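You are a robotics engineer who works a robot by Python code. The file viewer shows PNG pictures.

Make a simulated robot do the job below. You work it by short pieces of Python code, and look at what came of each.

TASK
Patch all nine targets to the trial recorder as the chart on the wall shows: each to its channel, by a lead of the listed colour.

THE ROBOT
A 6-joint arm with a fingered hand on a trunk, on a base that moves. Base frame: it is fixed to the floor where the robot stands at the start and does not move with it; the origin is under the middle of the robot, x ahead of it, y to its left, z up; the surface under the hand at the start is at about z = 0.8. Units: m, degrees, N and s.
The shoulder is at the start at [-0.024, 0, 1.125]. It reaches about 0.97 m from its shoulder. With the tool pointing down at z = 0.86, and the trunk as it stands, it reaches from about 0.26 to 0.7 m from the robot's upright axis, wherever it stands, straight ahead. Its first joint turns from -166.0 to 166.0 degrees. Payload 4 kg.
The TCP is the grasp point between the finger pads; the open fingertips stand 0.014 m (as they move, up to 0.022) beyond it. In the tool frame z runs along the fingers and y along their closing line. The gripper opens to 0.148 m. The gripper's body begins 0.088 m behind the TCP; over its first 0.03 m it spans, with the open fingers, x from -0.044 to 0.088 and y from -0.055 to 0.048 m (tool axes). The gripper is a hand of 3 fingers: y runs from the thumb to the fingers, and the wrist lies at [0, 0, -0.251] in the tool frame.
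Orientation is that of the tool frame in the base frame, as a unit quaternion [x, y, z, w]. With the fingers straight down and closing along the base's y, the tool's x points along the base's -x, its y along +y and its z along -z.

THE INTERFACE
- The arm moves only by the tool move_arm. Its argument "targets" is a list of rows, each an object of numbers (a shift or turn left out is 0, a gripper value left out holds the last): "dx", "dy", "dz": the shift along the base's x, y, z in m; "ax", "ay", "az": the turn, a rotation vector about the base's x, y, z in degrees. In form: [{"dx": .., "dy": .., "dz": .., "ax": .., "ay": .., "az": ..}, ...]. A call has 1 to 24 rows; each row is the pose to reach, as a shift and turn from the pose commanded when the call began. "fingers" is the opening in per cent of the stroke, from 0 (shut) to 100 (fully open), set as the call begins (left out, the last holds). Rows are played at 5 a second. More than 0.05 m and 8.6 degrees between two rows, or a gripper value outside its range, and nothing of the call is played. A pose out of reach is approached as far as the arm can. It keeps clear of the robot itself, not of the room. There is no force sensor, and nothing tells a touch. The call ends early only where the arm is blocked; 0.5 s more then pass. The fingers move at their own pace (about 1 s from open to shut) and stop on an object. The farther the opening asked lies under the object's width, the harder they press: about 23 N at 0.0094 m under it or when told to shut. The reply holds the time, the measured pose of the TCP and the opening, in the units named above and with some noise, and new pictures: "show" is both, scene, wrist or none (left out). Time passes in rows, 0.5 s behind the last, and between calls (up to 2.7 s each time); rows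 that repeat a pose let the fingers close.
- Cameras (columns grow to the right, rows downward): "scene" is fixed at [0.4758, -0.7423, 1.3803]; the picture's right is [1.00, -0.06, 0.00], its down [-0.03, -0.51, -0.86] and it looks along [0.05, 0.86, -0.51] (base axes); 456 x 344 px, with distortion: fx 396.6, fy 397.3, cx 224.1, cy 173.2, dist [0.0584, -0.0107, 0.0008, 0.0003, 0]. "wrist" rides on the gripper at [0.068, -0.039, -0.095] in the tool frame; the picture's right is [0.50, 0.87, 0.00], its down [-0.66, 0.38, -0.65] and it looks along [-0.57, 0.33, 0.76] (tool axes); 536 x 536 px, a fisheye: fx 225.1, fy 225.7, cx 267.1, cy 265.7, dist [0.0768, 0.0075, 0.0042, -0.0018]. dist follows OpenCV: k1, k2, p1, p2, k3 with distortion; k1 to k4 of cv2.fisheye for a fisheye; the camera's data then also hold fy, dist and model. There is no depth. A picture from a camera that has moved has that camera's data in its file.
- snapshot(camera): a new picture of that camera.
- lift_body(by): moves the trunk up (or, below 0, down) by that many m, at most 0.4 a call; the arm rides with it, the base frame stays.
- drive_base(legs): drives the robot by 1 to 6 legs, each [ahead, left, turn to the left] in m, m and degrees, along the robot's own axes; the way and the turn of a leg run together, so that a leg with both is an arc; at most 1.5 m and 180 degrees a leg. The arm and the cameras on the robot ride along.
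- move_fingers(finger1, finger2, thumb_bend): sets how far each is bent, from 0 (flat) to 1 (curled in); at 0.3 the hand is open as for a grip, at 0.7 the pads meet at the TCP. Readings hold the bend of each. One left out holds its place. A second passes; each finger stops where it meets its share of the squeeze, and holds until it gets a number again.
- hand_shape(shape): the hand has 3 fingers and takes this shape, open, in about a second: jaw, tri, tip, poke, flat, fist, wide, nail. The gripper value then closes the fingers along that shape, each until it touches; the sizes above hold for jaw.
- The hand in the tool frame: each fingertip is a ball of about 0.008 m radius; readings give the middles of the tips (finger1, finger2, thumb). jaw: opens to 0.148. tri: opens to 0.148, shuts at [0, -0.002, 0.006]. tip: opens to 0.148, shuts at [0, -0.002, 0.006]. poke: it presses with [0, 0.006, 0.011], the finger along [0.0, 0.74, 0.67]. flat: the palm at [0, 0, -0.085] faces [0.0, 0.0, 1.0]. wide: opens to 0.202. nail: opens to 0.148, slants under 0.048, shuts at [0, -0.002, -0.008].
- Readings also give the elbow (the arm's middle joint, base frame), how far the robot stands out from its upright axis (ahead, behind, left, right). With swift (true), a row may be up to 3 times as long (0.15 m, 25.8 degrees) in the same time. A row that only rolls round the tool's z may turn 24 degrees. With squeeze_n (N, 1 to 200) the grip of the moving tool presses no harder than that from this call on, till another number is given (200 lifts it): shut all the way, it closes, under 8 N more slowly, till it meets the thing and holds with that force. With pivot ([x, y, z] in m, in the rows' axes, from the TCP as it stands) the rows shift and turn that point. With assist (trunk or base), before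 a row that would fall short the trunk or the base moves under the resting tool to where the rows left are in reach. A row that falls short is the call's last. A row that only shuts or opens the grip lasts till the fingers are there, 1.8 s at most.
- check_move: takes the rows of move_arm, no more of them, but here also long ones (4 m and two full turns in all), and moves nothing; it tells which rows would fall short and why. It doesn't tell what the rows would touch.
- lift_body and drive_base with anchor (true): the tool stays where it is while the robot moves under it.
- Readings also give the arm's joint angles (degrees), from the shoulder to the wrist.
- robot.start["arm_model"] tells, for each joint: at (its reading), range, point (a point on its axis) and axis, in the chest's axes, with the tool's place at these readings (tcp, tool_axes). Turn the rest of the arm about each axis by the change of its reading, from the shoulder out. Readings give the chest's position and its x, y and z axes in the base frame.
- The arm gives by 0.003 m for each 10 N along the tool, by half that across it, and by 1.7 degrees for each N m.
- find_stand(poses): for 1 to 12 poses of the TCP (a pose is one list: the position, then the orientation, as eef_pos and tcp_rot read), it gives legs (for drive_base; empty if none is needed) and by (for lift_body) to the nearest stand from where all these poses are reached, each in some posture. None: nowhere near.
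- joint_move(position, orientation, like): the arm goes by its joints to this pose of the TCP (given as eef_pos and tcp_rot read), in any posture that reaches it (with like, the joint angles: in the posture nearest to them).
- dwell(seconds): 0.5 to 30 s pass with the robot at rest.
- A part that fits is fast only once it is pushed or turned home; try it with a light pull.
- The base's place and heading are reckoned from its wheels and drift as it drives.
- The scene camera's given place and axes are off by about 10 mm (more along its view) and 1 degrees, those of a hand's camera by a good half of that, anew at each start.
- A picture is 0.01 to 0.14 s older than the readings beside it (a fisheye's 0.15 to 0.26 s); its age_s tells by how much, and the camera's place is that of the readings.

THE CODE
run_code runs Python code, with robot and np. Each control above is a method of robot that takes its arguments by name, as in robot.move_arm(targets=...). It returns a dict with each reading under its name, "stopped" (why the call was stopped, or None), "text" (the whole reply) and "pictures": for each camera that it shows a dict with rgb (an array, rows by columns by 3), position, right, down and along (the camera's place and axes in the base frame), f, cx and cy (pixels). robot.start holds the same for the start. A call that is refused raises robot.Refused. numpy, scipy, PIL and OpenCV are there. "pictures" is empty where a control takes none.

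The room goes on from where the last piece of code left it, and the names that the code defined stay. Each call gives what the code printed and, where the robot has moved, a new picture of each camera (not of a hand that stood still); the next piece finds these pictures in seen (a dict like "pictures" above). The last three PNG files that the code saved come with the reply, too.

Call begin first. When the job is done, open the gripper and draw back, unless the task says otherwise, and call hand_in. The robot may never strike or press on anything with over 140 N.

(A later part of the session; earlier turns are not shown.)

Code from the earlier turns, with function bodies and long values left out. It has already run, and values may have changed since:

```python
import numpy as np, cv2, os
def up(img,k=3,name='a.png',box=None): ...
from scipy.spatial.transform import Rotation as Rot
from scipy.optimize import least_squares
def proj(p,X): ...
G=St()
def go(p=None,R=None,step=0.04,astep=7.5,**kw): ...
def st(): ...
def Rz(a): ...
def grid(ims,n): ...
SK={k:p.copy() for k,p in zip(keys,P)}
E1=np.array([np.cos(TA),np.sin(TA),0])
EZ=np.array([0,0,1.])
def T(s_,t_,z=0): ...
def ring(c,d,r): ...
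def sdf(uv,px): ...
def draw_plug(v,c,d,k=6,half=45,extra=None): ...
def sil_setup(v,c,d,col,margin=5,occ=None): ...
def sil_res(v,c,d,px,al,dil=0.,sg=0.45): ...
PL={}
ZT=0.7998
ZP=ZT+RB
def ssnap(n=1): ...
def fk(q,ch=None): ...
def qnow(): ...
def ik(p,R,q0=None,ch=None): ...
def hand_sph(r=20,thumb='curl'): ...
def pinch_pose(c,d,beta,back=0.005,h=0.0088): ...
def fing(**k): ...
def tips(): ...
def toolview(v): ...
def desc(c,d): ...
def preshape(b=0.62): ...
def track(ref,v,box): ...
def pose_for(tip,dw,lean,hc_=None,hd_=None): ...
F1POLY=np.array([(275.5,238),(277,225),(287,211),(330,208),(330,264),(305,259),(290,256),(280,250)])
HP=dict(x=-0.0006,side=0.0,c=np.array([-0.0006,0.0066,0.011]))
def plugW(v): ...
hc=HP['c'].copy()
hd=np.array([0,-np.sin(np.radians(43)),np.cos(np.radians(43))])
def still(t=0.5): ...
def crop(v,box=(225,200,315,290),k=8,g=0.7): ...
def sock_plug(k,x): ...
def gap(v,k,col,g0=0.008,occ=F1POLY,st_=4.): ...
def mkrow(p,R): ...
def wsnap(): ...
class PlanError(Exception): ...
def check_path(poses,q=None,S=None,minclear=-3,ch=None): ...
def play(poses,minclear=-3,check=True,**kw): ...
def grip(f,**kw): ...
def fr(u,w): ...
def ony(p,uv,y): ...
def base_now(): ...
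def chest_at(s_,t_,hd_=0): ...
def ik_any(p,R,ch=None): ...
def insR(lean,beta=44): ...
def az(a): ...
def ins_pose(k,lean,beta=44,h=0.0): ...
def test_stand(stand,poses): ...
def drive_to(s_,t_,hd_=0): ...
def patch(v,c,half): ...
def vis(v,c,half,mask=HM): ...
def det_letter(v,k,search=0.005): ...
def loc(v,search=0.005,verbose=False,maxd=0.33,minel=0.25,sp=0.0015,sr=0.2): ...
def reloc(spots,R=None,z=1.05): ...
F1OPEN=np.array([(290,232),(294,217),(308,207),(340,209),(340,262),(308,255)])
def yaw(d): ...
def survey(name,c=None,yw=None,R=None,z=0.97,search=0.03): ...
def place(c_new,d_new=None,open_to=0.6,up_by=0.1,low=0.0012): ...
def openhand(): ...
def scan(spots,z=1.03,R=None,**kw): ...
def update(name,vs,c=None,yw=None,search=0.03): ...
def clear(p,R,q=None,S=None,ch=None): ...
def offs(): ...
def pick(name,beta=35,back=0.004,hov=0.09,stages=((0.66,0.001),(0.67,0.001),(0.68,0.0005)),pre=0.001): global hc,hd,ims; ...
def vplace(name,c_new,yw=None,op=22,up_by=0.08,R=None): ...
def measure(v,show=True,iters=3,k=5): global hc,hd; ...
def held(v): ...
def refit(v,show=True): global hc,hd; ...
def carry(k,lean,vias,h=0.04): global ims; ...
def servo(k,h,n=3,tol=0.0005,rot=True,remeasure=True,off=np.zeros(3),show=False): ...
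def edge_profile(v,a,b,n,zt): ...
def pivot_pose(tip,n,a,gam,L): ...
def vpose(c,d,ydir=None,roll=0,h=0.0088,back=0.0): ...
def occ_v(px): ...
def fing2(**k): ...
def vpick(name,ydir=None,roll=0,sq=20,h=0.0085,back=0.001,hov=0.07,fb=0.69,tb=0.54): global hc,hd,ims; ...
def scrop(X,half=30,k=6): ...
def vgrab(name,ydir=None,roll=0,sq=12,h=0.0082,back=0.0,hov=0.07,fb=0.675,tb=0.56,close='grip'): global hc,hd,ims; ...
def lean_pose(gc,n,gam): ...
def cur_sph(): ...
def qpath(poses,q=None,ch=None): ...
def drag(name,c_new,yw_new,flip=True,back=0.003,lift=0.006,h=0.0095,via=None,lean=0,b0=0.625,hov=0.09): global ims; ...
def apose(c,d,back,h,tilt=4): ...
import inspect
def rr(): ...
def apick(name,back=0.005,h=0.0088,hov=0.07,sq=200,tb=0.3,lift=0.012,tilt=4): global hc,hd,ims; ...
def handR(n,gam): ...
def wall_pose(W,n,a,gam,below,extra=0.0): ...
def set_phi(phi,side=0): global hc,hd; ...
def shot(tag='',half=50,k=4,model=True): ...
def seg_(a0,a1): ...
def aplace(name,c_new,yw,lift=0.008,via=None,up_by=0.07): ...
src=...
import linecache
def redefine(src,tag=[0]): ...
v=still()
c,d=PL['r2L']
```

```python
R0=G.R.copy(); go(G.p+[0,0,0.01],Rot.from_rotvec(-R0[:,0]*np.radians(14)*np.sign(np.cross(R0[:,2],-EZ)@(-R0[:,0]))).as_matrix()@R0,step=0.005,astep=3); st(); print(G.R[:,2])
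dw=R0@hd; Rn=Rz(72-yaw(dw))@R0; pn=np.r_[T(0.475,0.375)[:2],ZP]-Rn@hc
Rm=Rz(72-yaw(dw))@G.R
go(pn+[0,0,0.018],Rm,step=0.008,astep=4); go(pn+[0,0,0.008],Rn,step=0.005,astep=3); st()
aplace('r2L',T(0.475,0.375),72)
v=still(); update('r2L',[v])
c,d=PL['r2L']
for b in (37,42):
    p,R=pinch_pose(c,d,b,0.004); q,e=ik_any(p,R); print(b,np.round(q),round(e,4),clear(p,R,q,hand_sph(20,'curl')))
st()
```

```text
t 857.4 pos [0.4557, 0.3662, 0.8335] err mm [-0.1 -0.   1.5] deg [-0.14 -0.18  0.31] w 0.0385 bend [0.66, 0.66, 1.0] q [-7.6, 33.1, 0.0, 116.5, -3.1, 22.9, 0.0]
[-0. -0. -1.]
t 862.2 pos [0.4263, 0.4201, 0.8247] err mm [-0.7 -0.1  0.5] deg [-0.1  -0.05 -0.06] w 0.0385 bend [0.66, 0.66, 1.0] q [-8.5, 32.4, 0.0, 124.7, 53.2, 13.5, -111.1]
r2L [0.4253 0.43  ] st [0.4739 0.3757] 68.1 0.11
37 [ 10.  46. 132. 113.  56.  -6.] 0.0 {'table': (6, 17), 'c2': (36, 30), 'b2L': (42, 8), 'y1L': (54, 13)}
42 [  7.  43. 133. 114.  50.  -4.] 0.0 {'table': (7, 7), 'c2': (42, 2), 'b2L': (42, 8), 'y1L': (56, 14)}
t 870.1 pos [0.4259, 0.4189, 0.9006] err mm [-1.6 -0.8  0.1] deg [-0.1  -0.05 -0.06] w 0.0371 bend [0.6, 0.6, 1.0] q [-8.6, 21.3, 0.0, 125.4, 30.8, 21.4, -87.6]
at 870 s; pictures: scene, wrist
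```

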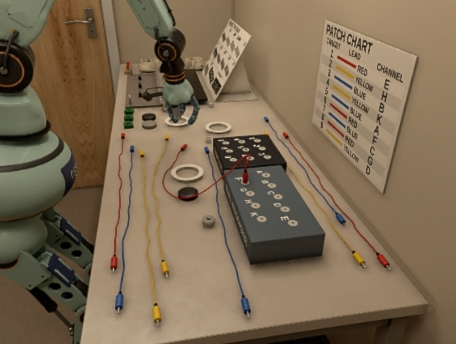

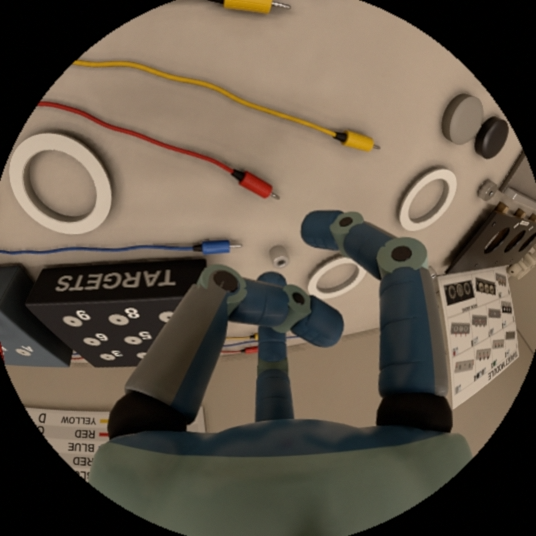

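```python
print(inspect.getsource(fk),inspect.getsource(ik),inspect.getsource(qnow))
def jpath(p,R,q1=None,dq=6,dp=0.035):
    q0=qnow(); q1,e=ik_any(p,R) if q1 is None else ik(p,R,q1)
    if e>0.0015: raise PlanError('unreachable %s %.3f'%(np.round(q1),e))
    p0,R0=fk(q0)[:2]; ep=G.p-p0; eR=Rot.from_matrix(G.R@R0.T).as_rotvec()
    n=int(np.ceil(max(np.abs(q1-q0).max()/dq,1)))
    while True:
        out=[]
        for i in range(1,n+1):
            f=i/n; pp,RR=fk(q0+(q1-q0)*f)[:2]; out.append((pp+ep*(1-f),Rot.from_rotvec(eR*(1-f)).as_matrix()@RR))
        out[-1]=(np.array(p,float),R); prev=[(G.p,G.R)]+out
        if all(np.linalg.norm(a[0]-b[0])<dp and Rot.from_matrix(a[1]@b[1].T).magnitude()<np.radians(8) for a,b in zip(prev,out)): return out
        n=int(n*1.15)+1
c,d=PL['r2L']; p,R=pinch_pose(c,d,37,0.004)
P=jpath(p+[0,0,0.09],R); print(len(P),np.round([x[0] for x in P[::3]],3)); print(check_path(P))
```

```text
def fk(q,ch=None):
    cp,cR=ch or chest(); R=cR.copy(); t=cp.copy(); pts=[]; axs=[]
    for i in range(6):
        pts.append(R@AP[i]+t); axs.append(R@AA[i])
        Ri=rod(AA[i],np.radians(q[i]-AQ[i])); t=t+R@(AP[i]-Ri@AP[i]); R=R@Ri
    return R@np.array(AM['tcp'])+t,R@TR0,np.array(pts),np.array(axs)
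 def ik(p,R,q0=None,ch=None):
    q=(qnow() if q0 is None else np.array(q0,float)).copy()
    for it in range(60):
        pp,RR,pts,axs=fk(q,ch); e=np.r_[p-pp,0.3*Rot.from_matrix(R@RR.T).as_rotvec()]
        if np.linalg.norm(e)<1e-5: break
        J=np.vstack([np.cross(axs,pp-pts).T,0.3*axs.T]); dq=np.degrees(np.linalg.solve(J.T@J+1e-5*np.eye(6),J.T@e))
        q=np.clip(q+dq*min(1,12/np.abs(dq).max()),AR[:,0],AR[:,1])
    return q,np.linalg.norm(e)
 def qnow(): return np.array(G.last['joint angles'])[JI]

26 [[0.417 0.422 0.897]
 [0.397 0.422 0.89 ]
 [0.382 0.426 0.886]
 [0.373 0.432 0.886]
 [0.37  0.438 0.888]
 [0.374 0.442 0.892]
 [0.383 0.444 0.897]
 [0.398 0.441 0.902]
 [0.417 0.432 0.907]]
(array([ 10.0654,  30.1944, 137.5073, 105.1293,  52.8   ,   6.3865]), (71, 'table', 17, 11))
at 870 s; pictures: none, as the robot has not moved
```

```python
play(P); fing2(finger1=0.62,finger2=0.62); go(squeeze_n=200)
v=pick('r2L',37,hov=0,stages=((0.72,0),),pre=0); st()
```

```text
approach err [ 2.4  0.2 -6.9] yaw -0.9 fit [ 0.13 -0.73]
 approach err [ 0.2  0.1 -1. ] yaw -0.2 fit [0.14 0.14]
  down 3.8 [-0.03  0.  ];  down 2.3 [-0.    0.01];  down -0.2 [-0.01  0.01];  down 0.0 [-0.02  0.  ];  down -0.5 [-0.44 -0.14];  down -0.2 [0.07 0.03];  down -1.4 [ 1.27 -0.92];
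 closed c [ 0.6  4.6 12.4] tip [  2.9 -12.2  34.6] beta 37.0 side 4.6 [ 13.4   7.4   7.5 -13.3   7.    6.4] offs (np.float64(1.2), np.float64(5.9))
 lifted {'n': (51, 9, 0), 'mad': 0.18, 'dil': array([ 0.45, -0.42]), 'rim': None} c [ 0.7  6.  17.6] tip [ 3.2 -9.6 40.7] beta 34.0 side 5.1 [ 13.5   7.    9.7 -11.6   5.1   9.4] offs (np.float64(4.4), np.float64(6.6))
t 893.0 pos [0.4274, 0.4238, 0.837] err mm [-1.8  0.2 -0.1] deg [-0.04 -0.07  0.08] w 0.039 bend [0.64, 0.66, 1.0] q [9.3, 43.2, 0.0, 133.9, 113.2, 55.8, -4.7]
at 893 s; pictures: scene, wrist, a.png
```

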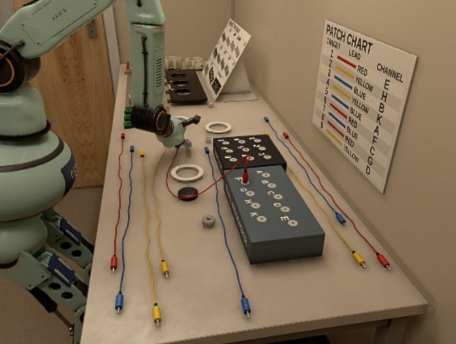

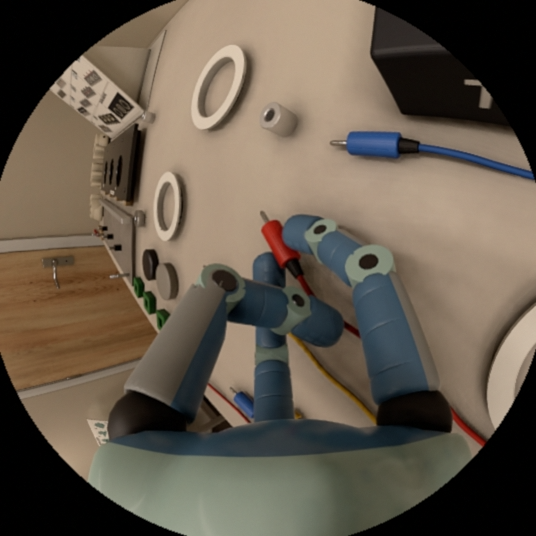

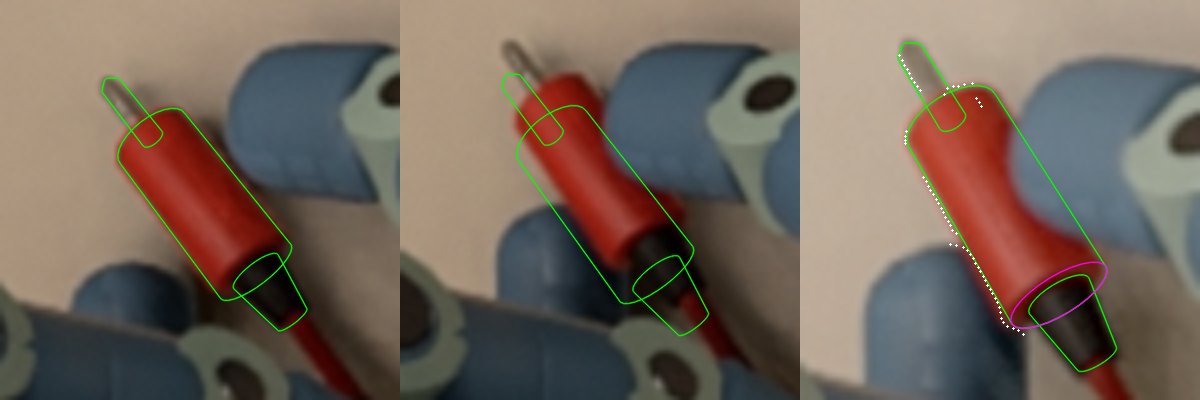

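```python
ref=still(); w=toolview(ref); u=np.round(proj(w,hc+hd*0.010)[0]).astype(int); PB=(u[0]-9,u[1]-9,u[0]+7,u[1]+9)
def lowest(v):
    c=v['Rt']@hc+v['tcp']; d=v['Rt']@hd; f=c+d*0.014; b=c-d*0.014; t=v['tips'][:2]@v['Rt'].T+v['tcp']
    return np.round(np.r_[f[2]-ZT-0.0065,b[2]-ZT-0.0065,t[:,2]-ZT-0.008]*1e3,1)
print(lowest(ref))
go(G.p+[0,0,-(min(lowest(ref))-3)*1e-3],step=0.004,check=False)
for i in range(9):
    v=still(); print(lowest(v),'plug',track(ref,v,PB),'f1',track(ref,v,(319,216,341,236)),np.round(tips()[:2].ravel()*1e3,1))
    if max(lowest(v)[2:])<0.3: break
    go(G.p+[0,0,-0.001],check=False)
im=draw_plug(toolview(v),hc,hd,k=8,half=50); up(np.hstack([draw_plug(toolview(ref),hc,hd,k=8,half=50),im]),1,'a.png')
```

```text
[13.7 15.2 16.9 18.6]
[2.8 4.2 5.9 7.6] plug [ 0.13 -0.01] f1 [-0.07 -0.05] [ 13.5   7.    9.7 -11.6   5.1   9.4]
[2.7 4.2 5.9 7.6] plug [ 0.12 -0.02] f1 [-0.07 -0.06] [ 13.5   7.    9.7 -11.6   5.1   9.4]
[0.7 2.2 3.9 5.6] plug [ 0.15 -0.01] f1 [-0.09 -0.07] [ 13.5   7.    9.7 -11.6   5.1   9.4]
[-0.5  1.   2.7  4.4] plug [ 0.15 -0.04] f1 [-0.1  -0.07] [ 13.5   7.    9.7 -11.6   5.1   9.4]
[-1.8 -0.4  1.4  3. ] plug [ 0.14 -0.12] f1 [-0.15 -0.05] [ 13.5   7.    9.7 -11.6   5.1   9.4]
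[-3.3 -1.9 -0.2  1.5] plug [ 0.18 -0.15] f1 [-0.15 -0.05] [ 13.5   7.    9.7 -11.6   5.1   9.4]
[-3.3 -1.9 -0.2  1.5] plug [ 0.19 -0.12] f1 [-0.12 -0.05] [ 13.5   7.    9.7 -11.6   5.1   9.4]
[-4.1 -2.7 -1.4  0.7] plug [-1.42 -0.34] f1 [-0.92 -0.37] [ 13.8   7.6   9.7 -11.6   5.1   9.4]
[-3.5 -2.1  1.   2.6] plug [-2.34 -0.3 ] f1 [-1.56 -0.64] [ 14.1   5.8   9.  -12.3   3.7   9.1]
at 904 s; pictures: scene, wrist, a.png
```

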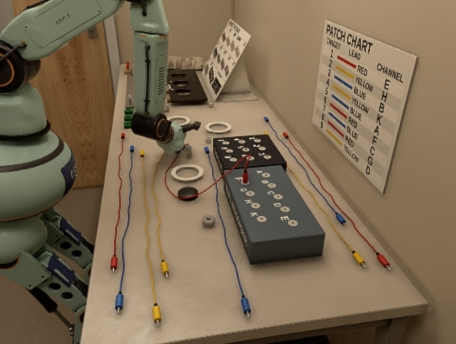

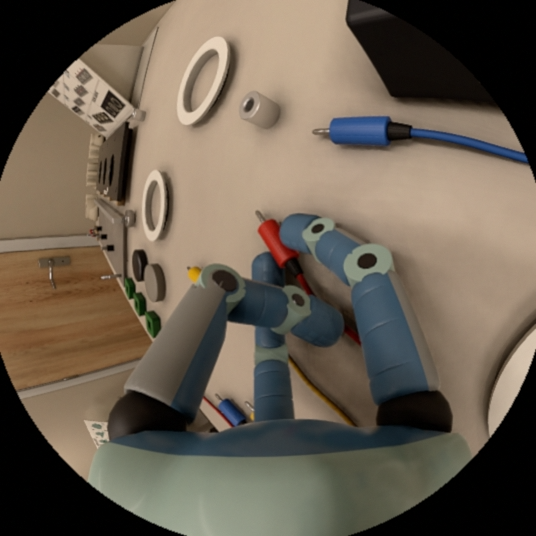

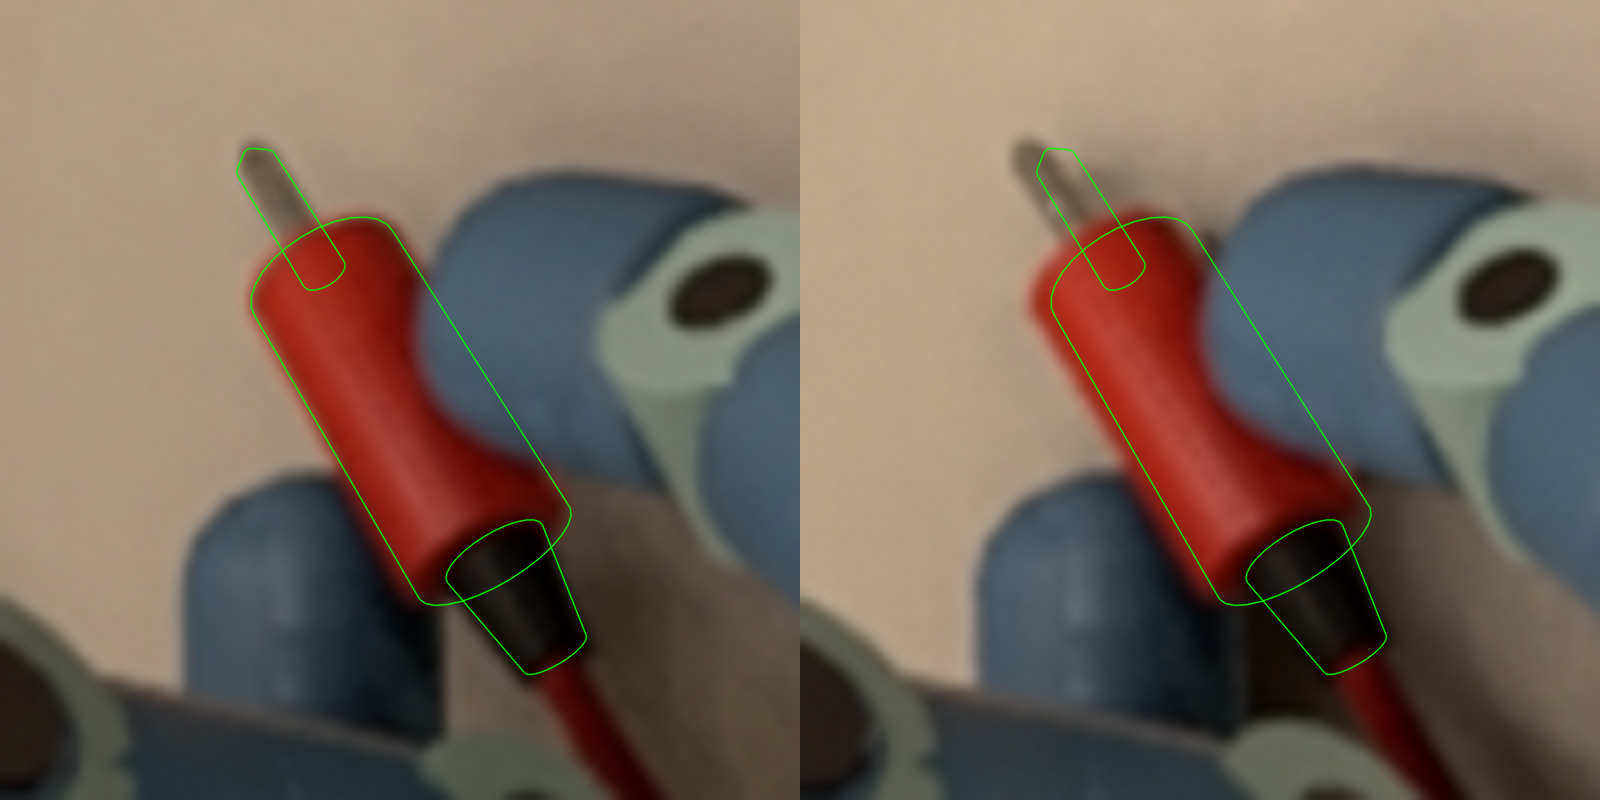

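```python
go(G.p+[0,0,0.014],step=0.004,check=False); v=still()
def hand_prior(c0,d0):
    def f(c,d):
        m=HP['m']; s_=(m-c)@d; xp=c[0]+d[0]*s_
        return np.r_[(xp-HP['x'])/0.0002,(d[0]-np.radians(HP['side']))/np.radians(HP['ss']),(c-HP['c'])/0.004,(d-d0)/0.3]
    return f
def set_prior():
    t=tips()[:2]; ax_=t[0]-t[1]; ax_/=np.linalg.norm(ax_); HP['m']=t.mean(0); HP['x']=float(t[:,0].mean()); HP['side']=float(-np.degrees(ax_[1:]@hd[1:])); HP['ss']=3.
set_prior(); print(HP); ims=[]; print(measure(v),desc(hc,hd),offs(),np.round(tips()[:2].ravel()*1e3,1))
dw=G.R@hd; dh=np.r_[dw[:2],0]/np.linalg.norm(dw[:2]); tip=G.p+G.R@(hc+hd*0.028)
a=np.radians(25); go(*pose_for(np.r_[tip[:2],ZT+0.008],dh*np.cos(a)-EZ*np.sin(a),dh+EZ),step=0.006,astep=3)
ref=still(); print(measure(ref),desc(hc,hd)); w=toolview(ref); u=np.round(proj(w,hc+hd*0.012)[0]).astype(int); PB=(u[0]-9,u[1]-7,u[0]+6,u[1]+8)
for i in range(14):
    go(G.p+[0,0,-0.001],check=False); v=still(); t1=track(ref,v,PB); print(np.round((v['Rt']@(hc+hd*0.0262)+v['tcp'])[2]*1e3-ZT*1e3-1.8,1),t1,track(ref,v,(319,216,341,236)))
    if np.linalg.norm(t1)>1.2: break
ims.append(draw_plug(toolview(v),hc,hd,k=5,half=40)); up(grid(ims,3),1,'a.png')
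```

```text
{'x': 0.0004999999999999996, 'side': 5.7268321859266385, 'c': array([0.0006, 0.0046, 0.0124]), 'ss': 3.0, 'col': 'r', 'm': array([0.0005, 0.0054, 0.0087])}
{'n': (59, 26, 0), 'mad': 0.17, 'dil': array([ 0.41, -0.17]), 'rim': None} c [ 1.2  4.9 16.1] tip [  4.2 -11.5  38.6] beta 36.1 side 6.2 (np.float64(4.0), np.float64(6.3)) [ 13.3   7.    8.2 -12.3   3.7   9.1]
{'n': (60, 26, 0), 'mad': 0.18, 'dil': array([ 0.33, -0.24]), 'rim': None} c [ 1.2  4.6 16.2] tip [  4.  -12.1  38.5] beta 37.0 side 5.9
5.5 [-0.01  0.02] [-0.02  0.01]
4.7 [-0.02  0.04] [-0.01  0.03]
4.1 [0.02 0.04] [-0.05  0.04]
3.3 [0.05 0.01] [-0.06  0.08]
2.0 [ 0.03 -0.01] [-0.08  0.1 ]
0.2 [-0.02 -0.03] [-0.12  0.12]
-0.3 [-0.02  0.06] [-0.13  0.13]
-1.1 [-0.02 -0.01] [-0.15  0.16]
-1.6 [-0.31  0.15] [-0.2   0.16]
-3.9 [-0.85  0.36] [-0.22  0.16]
-2.2 [-1.59  0.45] [-0.31  0.21]
at 919 s; pictures: scene, wrist, a.png
```

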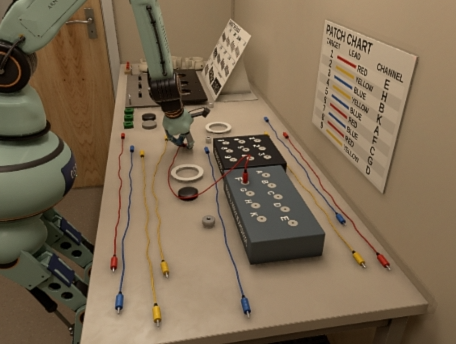

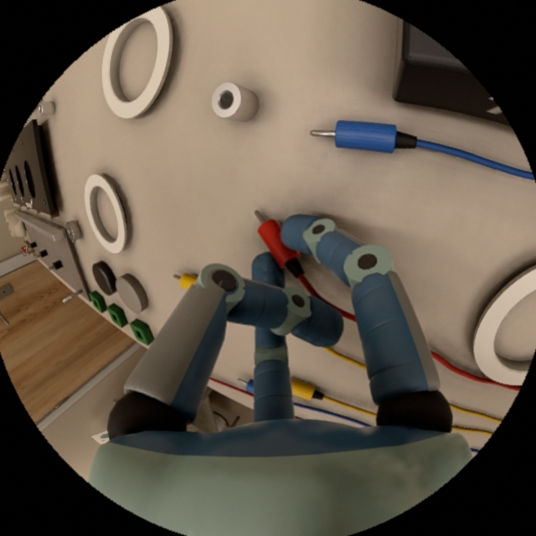

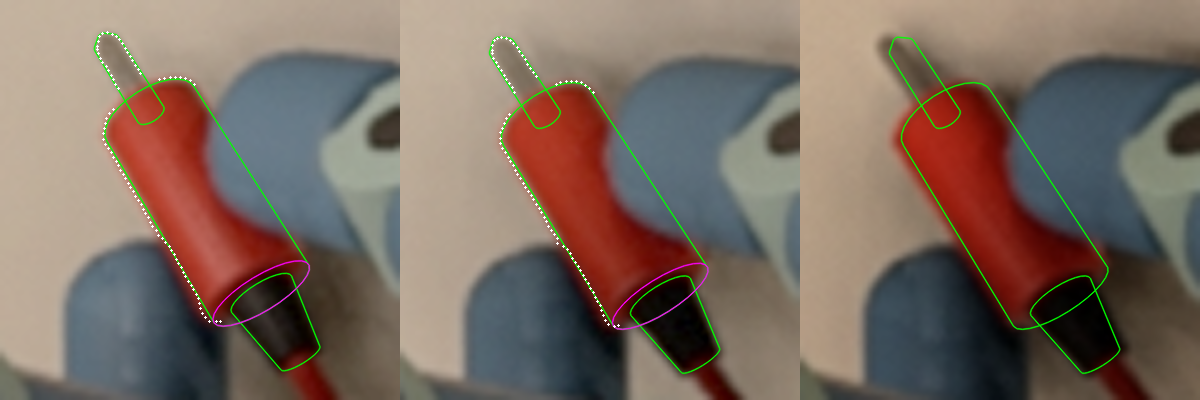

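```python
go(G.p+[0,0,0.012],step=0.004,check=False); HP['x']+=0.0007; v=still(); print(measure(v),desc(hc,hd))
v=carry('6',az(80),[(T(0.49,0.37,ZT+0.03),45),(T(0.50,0.33,ZT+0.07),80),(T(0.56,0.26,ZT+0.10),90,1)],h=0.03)
st(); sc=ssnap(); up(grid(ims,2),1,'a.png'); up(sc['rgb'],3,'b.png',(130,60,350,260))
```

```text
{'n': (61, 27, 0), 'mad': 0.19, 'dil': array([ 0.26, -0.28]), 'rim': None} c [ 1.8  4.3 15.2] tip [  4.6 -12.8  37.2] beta 37.7 side 5.7
 hand c [ 1.9  4.3 15.1] tip [  5.4 -16.3  33.8] beta 47.7 side 7.2 offs (np.float64(4.1), np.float64(5.2)) {'n': (64, 23, 4), 'mad': 0.25, 'dil': array([ 0.65, -0.11]), 'rim': -0.12}
t 929.3 pos [0.6219, 0.2622, 0.9237] err mm [-2.1 -0.6  1.5] deg [-0.06 -0.02 -0.04] w 0.0392 bend [0.65, 0.66, 1.0] q [-7.4, 51.5, 0.0, 66.2, -36.2, 76.4, 121.4]
at 929 s; pictures: scene, wrist, a.png, b.png
```

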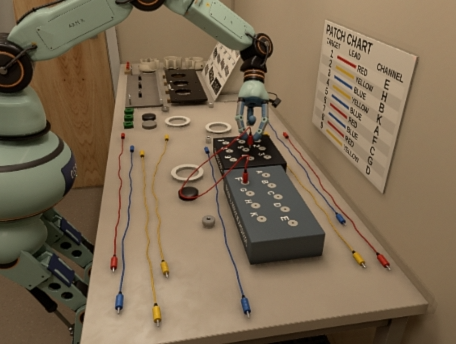

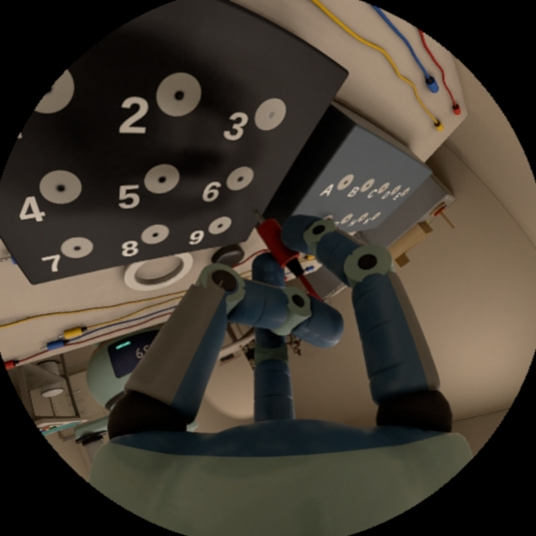

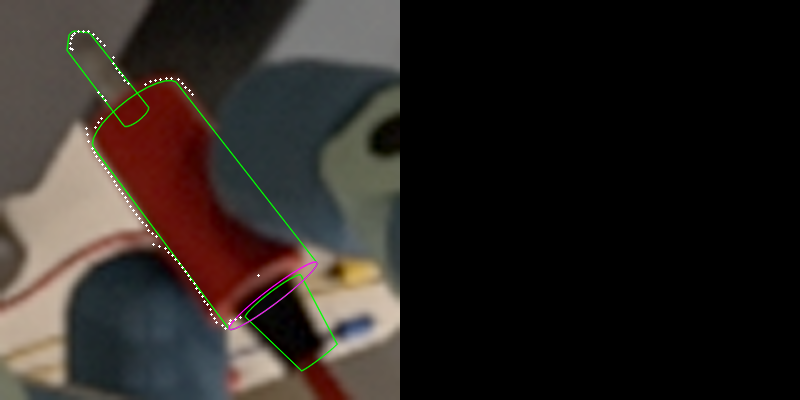

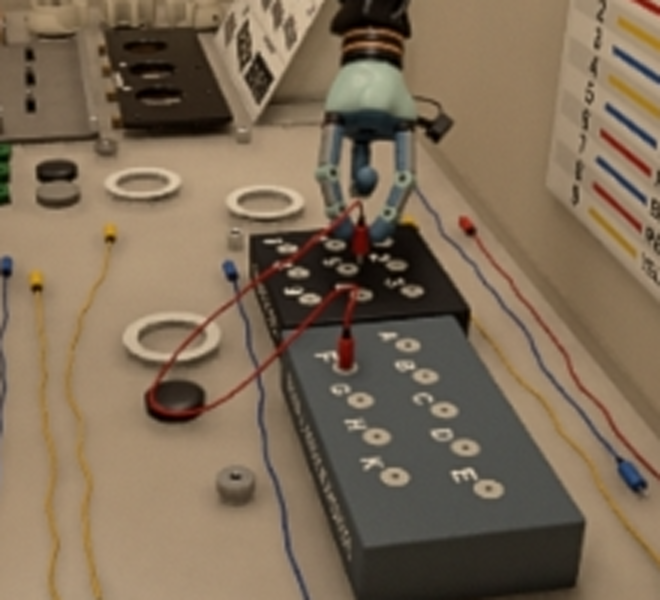

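```python
ims=[]; v=servo('6',0.010,n=2,tol=0.001); v=servo('6',0.003,n=3,rot=False,show=True)
ims.append(draw_plug(v,v['Rt']@hc+v['tcp'],v['Rt']@hd,k=5,half=40,extra=[ring(SK['6'],EZ,0.0022)]))
ims.append(crop(v,(220,180,300,260),5)); ims.append(scrop(SK['6']+[0,0,0.015],half=14))
up(grid(ims,2),1.4,'a.png')
```

```text
servo 6 err [  0.5  -6.3 -21.5] tilt 9.7 20 0.19 c [ 1.9  4.3 15. ] tip [  5.5 -16.2  33.7] beta 47.6 side 7.3 ((63, 24, 4), 0.24, -0.13)
 servo 6 err [1.7 2.8 1.4] tilt 7.1 17 0.61 c [ 1.6  3.7 16.2] tip [  3.6 -14.6  37.4] beta 40.9 side 4.0 ((64, 27, 8), 0.66, -0.35)
 servo 6 err [1.  0.4 0.7] tilt 0.8 16 0.26 c [ 1.6  3.7 16.3] tip [  3.5 -14.7  37.4] beta 41.2 side 3.8 ((65, 27, 8), 0.56, -0.38)
 servo 6 err [ 1.3  0.7 -6.3] tilt 1.1 16 0.27 c [ 1.6  3.8 16.3] tip [  3.2 -14.4  37.5] beta 40.8 side 3.4 ((64, 24, 8), 0.5, -0.4)
 servo 6 err [-0.8 -0.2 -0.5] tilt 0.4 19 0.31 c [ 1.7  3.6 16.2] tip [  3.6 -14.8  37.2] beta 41.2 side 4.0 ((65, 27, 8), 0.54, -0.41)
 servo 6 err [-0.  -0.1  0.3] tilt 0.9 16 0.35 c [ 1.6  3.7 16.2] tip [  3.6 -14.8  37.2] beta 41.3 side 4.0 ((65, 27, 8), 0.52, -0.41)
at 936 s; pictures: scene, wrist, a.png
```

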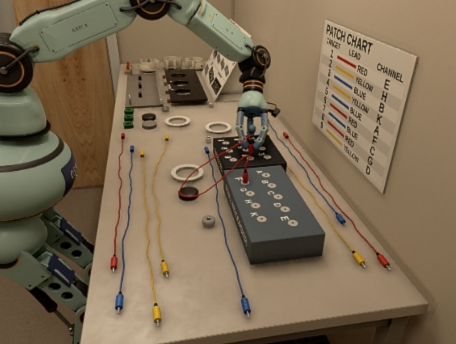

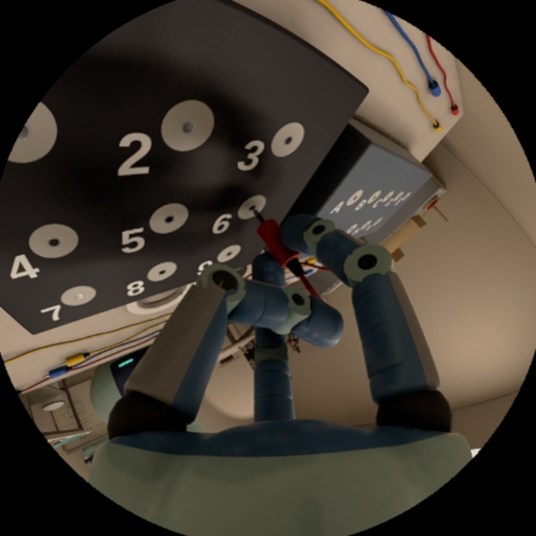

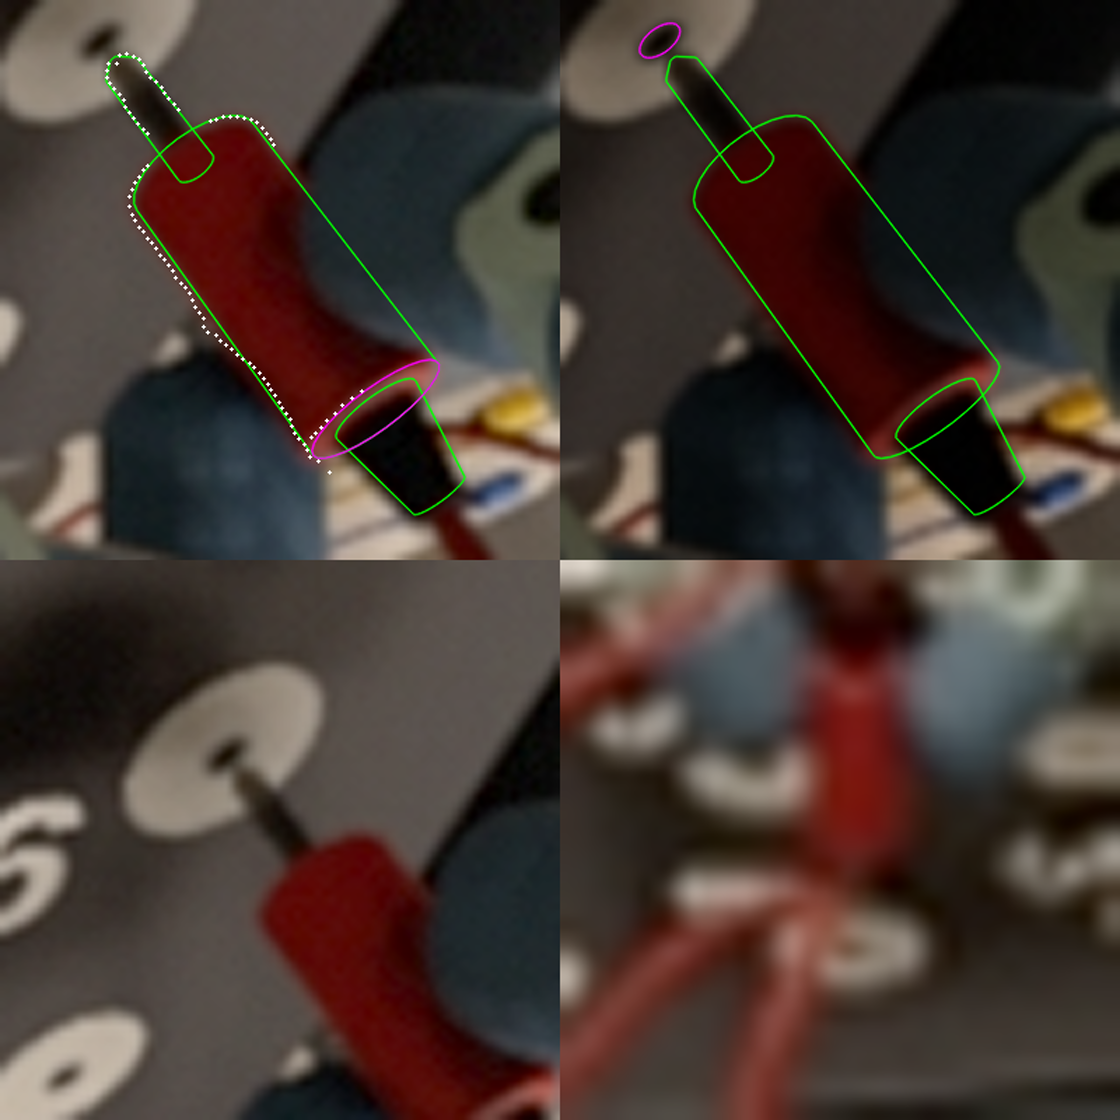

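```python
def front_px(v,col,c,d):
    """shift of the barrel's outline against the model, in px along and across the plug"""
    w=toolview(v); u0=proj(w,c+d*0.014)[0]; a=proj(w,c+d*0.016)[0]-u0; a/=np.linalg.norm(a); b=np.array([-a[1],a[0]])
    px,al=sil_setup(w,c,d,col,6,lambda px:sdf(F1POLY,px)<0.5); k=(px-u0)@a>-16; px,al=px[k],al[k]
    so=least_squares(lambda x:sil_res(w,c,d,px-x[0]*a-x[1]*b,al,0.0),[0.,0.],loss='soft_l1',f_scale=0.2,diff_step=None,x_scale=1.0)
    return so.x
def probe(k,dz,col):
    go(G.p+[0,0,-dz],step=0.002,check=False); v=loc(still()); tip0=plugW(v)[0]-SK[k]; f=front_px(v,col,hc,hd)-G.f0; kn=track(ref,v,(319,216,341,236))
    print(' tip',np.round(tip0*1e3,1),'front',np.round(f,2),'knuckle',kn,np.round(tips()[:2].ravel()*1e3,1))
    ims.append(crop(v,(228,186,308,266),4)); return tip0,f,kn
ims=[]; ref=loc(still()); G.f0=front_px(ref,'r',hc,hd); print(G.f0)
for i in range(6):
    tip0,f,kn=probe('6',0.0015,'r')
    if f[0]<-0.9 or tip0[2]<-0.005: break
up(grid(ims,3),1.3,'a.png')
```

```text
[-0.1776 -0.4556]
 tip [0.  0.1 1.7] front [-0.05  0.03] knuckle [ 0.02 -0.  ] [ 13.3   7.    8.2 -12.3   3.7   9.1]
 tip [ 0.   0.1 -0.3] front [-0.1  0. ] knuckle [0.12 0.  ] [ 13.3   7.    8.2 -12.3   3.7   9.1]
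 tip [ 0.   0.  -1.4] front [-0.27  0.19] knuckle [0.26 0.09] [ 13.3   7.    8.2 -12.3   3.7   9.1]
 tip [-0.1 -0.  -2.8] front [-0.89  0.13] knuckle [0.39 0.24] [ 13.3   7.    8.2 -12.3   3.7   9.1]
 tip [-0.3  0.1 -3.8] front [-1.45  0.24] knuckle [0.6  0.66] [ 13.3   7.    8.2 -12.3   3.7   9.1]
at 941 s; pictures: scene, wrist, a.png
```

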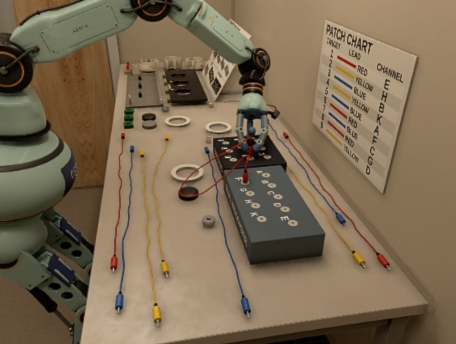

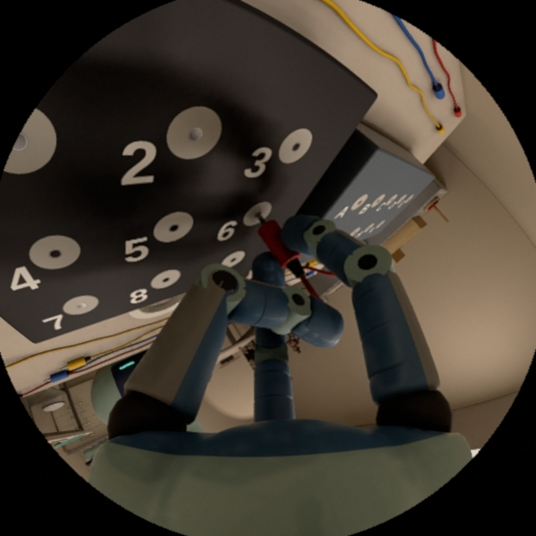

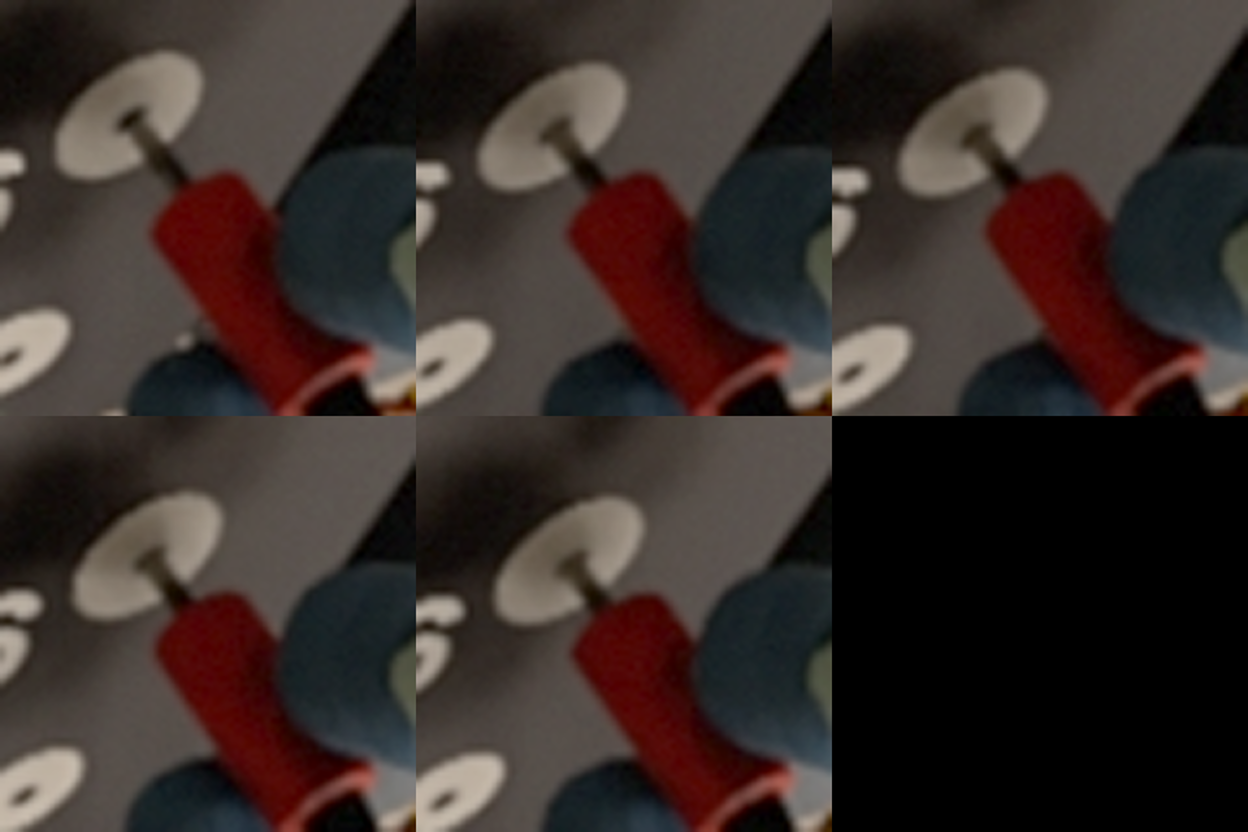

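```python
ims=[]
for i in range(5):
    tip0,f,kn=probe('6',0.0015,'r'); v=loc(wsnap()); x,e=gap(v,'6','r',0.010); dep=-tip0[2]*1e3+f[0]/1.52; print('   depth %.1f gap %.1f'%(dep,x[0]*1e3),np.round(np.degrees(x[1:3]),1),round(e,2))
    if dep>6 or f[0]<-4.5: break
up(grid(ims,3),1.3,'a.png')
```

```text
tip [-0.4  0.3 -5.1] front [-2.14  0.48] knuckle [1.05 0.99] [ 13.3   7.    8.2 -11.7   4.9   8.7]
   depth 3.7 gap 9.6 [4.7 3.6] 0.13
 tip [-0.6  0.5 -6.1] front [-2.84  0.71] knuckle [1.36 1.39] [ 13.2   7.4   9.3 -11.7   4.9   8.7]
   depth 4.3 gap 9.0 [5.1 3.2] 0.13
 tip [ 0.5  0.7 -8.1] front [-4.1   0.29] knuckle [1.17 1.9 ] [ 13.2   7.4   9.3 -11.7   4.9   8.7]
   depth 5.4 gap 7.2 [4.8 5.5] 0.12
 tip [ 0.3  0.1 -9.1] front [-4.03  0.01] knuckle [13.84  8.33] [ 13.2   7.4   9.3 -11.7   4.9   8.7]
   depth 6.5 gap 6.4 [4.7 6.5] 0.11
at 945 s; pictures: scene, wrist, a.png
```

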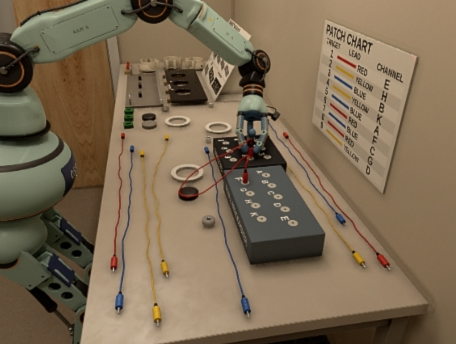

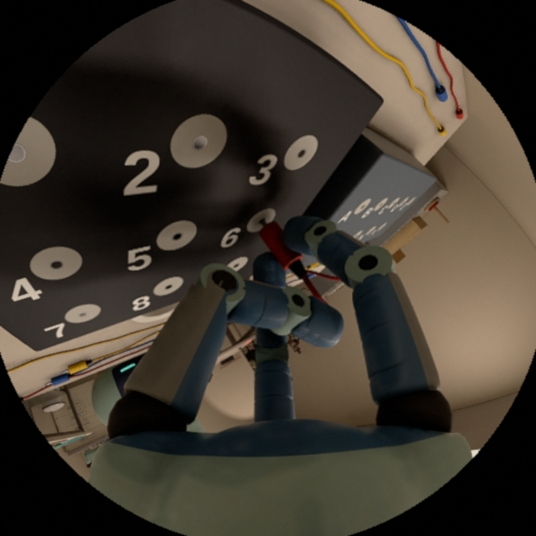

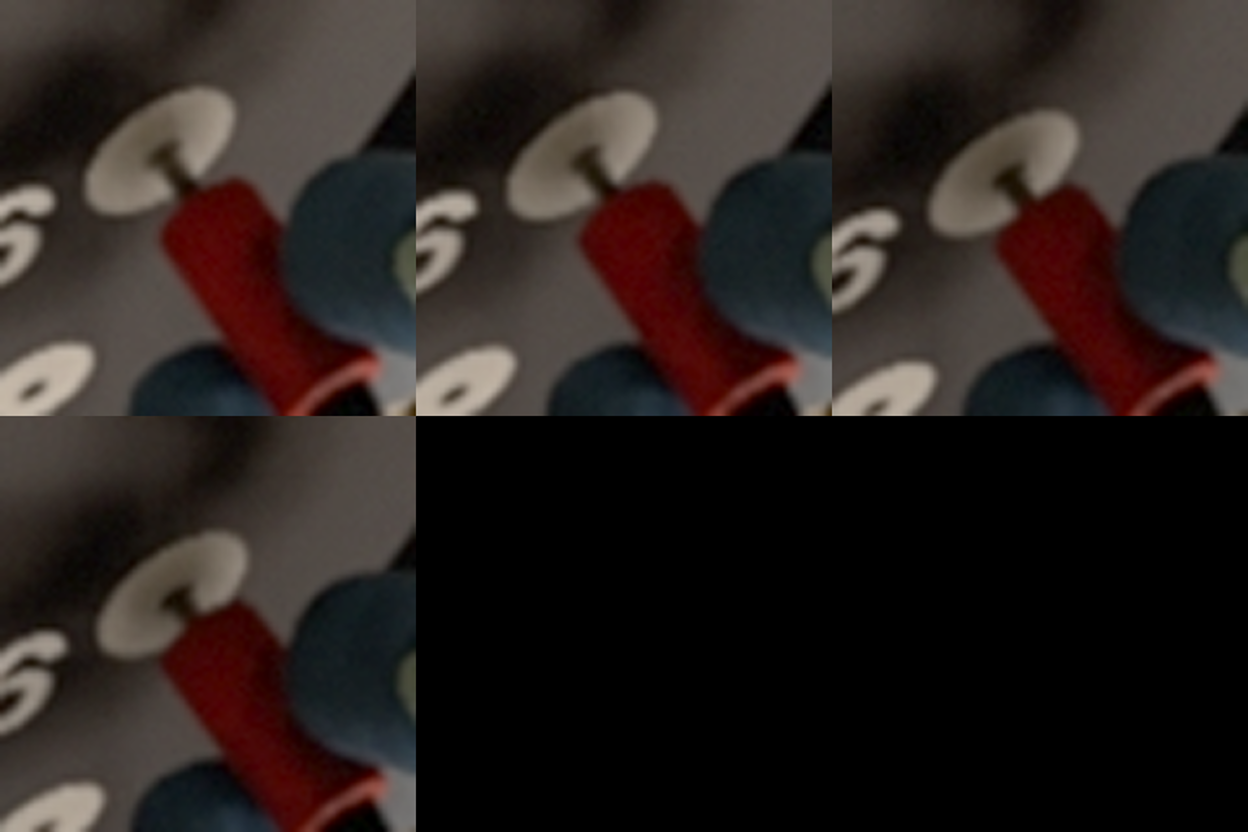

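```python
ims=[]; g=x[0]
for i in range(9):
    tip0,f,kn=probe('6',0.0015,'r'); v=loc(wsnap()); x,e=gap(v,'6','r',max(g-0.001,0)); g=x[0]; lag=g*1e3-14-tip0[2]*1e3
    print('   gap %.1f lag %.1f'%(g*1e3,lag),np.round(np.degrees(x[1:3]),1),round(e,2),clear(G.p,G.R,None,cur_sph()))
    if lag>5.5 or abs(tips()[0,0]-tips()[1,0])<0.022: break
up(grid(ims,3),1.3,'a.png')
```

```text
tip [  0.3   0.5 -10.4] front [-5.17  0.18] knuckle [13.89  8.37] [ 13.2   7.4   9.3 -11.7   4.9   8.7]
   gap 5.7 lag 2.2 [5.1 6. ] 0.12 {'tar': (17, 9), 'rec': (63, 9), 'table': (85, 24), 'wall': (102, 43)}
 tip [  0.4  -0.  -11.6] front [-6.92  0.01] knuckle [14.35  8.58] [ 13.2   7.4   9.3 -11.7   4.9   8.7]
   gap 5.9 lag 3.5 [3.7 5.2] 0.12 {'tar': (16, 9), 'rec': (63, 9), 'table': (83, 24), 'wall': (102, 43)}
 tip [  0.5   0.4 -12.8] front [-8.95  0.3 ] knuckle [14.57  8.63] [ 13.2   7.4   9.3 -11.7   4.9   8.7]
   gap 6.0 lag 4.9 [2.6 4.2] 0.12 {'tar': (14, 9), 'rec': (63, 9), 'table': (82, 24), 'wall': (102, 43)}
 tip [  0.4   0.8 -14.9] front [-12.3    0.57] knuckle [15.2   8.93] [ 13.2   7.4   9.3 -11.7   4.9   8.7]
   gap 6.0 lag 6.9 [3.2 5.6] 0.13 {'tar': (13, 9), 'rec': (63, 9), 'table': (80, 24), 'wall': (102, 43)}
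at 949 s; pictures: scene, wrist, a.png
```

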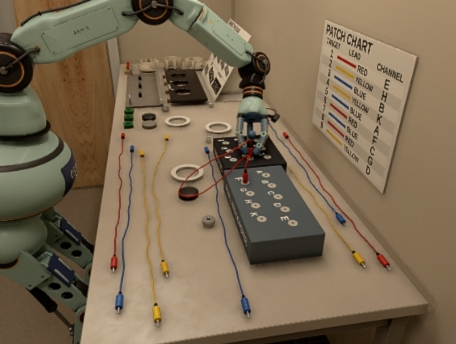

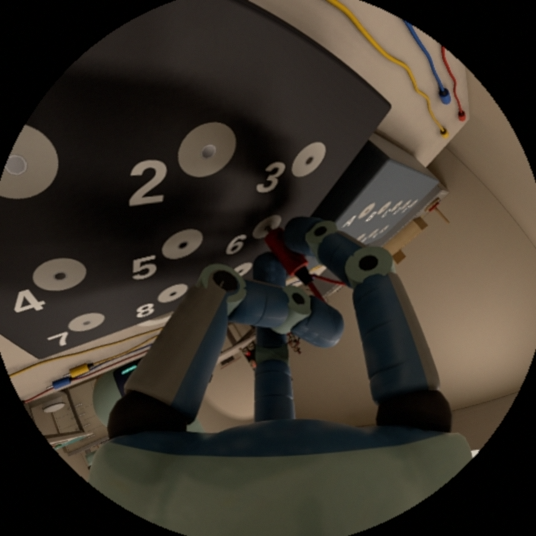

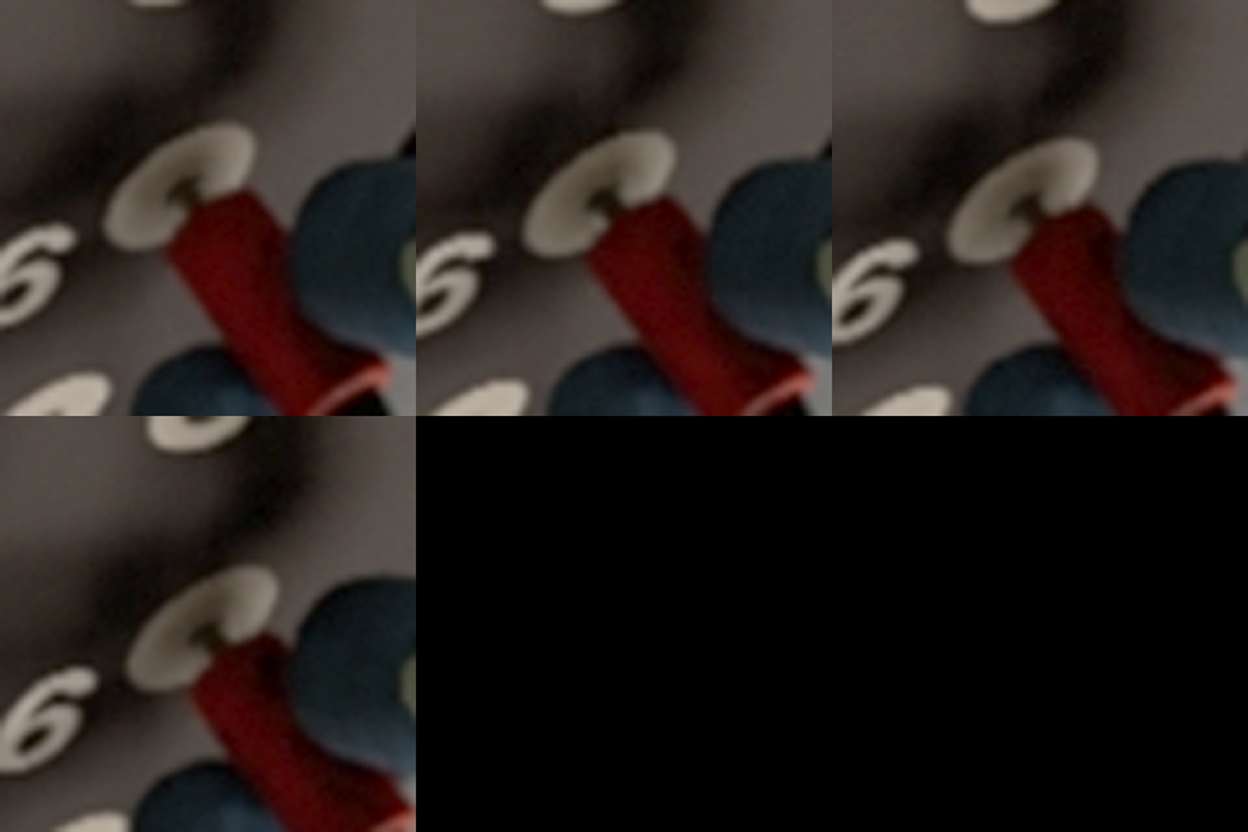

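```python
ims=[]
go(G.p+[0,0,0.002],check=False); fing2(finger1=0.625,finger2=0.625); v=loc(still()); x,e=gap(v,'6','r',0.006,occ=F1OPEN); print('free',np.round(x[0]*1e3,1),np.round(np.degrees(x[1:3]),1),round(e,2)); ims.append(draw_plug(v,*sock_plug('6',x),k=4,half=50))
PB_=np.array([0,0.0058,0.0072])
def over_shoulder(k,g,hh=0.0085):
    for i in range(3):
        v=loc(still()); e=SK[k]+[0,0,g+0.028+hh]-(v['tcp']+v['Rt']@PB_); print('  shoulder err',np.round(e*1e3,1))
        if np.linalg.norm(e)<0.0008: break
        go(G.p+e,step=0.005,check=False)
    return v
v=over_shoulder('6',x[0]); ims.append(draw_plug(v,*sock_plug('6',x),k=4,half=50))
fing(finger1=0.67,finger2=0.67); fing(finger1=0.705,finger2=0.705); v=loc(still()); print(np.round(tips()[:2].ravel()*1e3,1)); ims.append(draw_plug(v,*sock_plug('6',x),k=4,half=50))
up(grid(ims,3),1,'a.png')
```

```text
free 6.2 [3.1 6.8] 0.13
  shoulder err [ 0.1 -4.  20.6]
  shoulder err [ 0.5 -0.1  0.3]
[ 9.2  3.1  7.5 -8.8  3.   6.2]
at 956 s; pictures: scene, wrist, a.png
```

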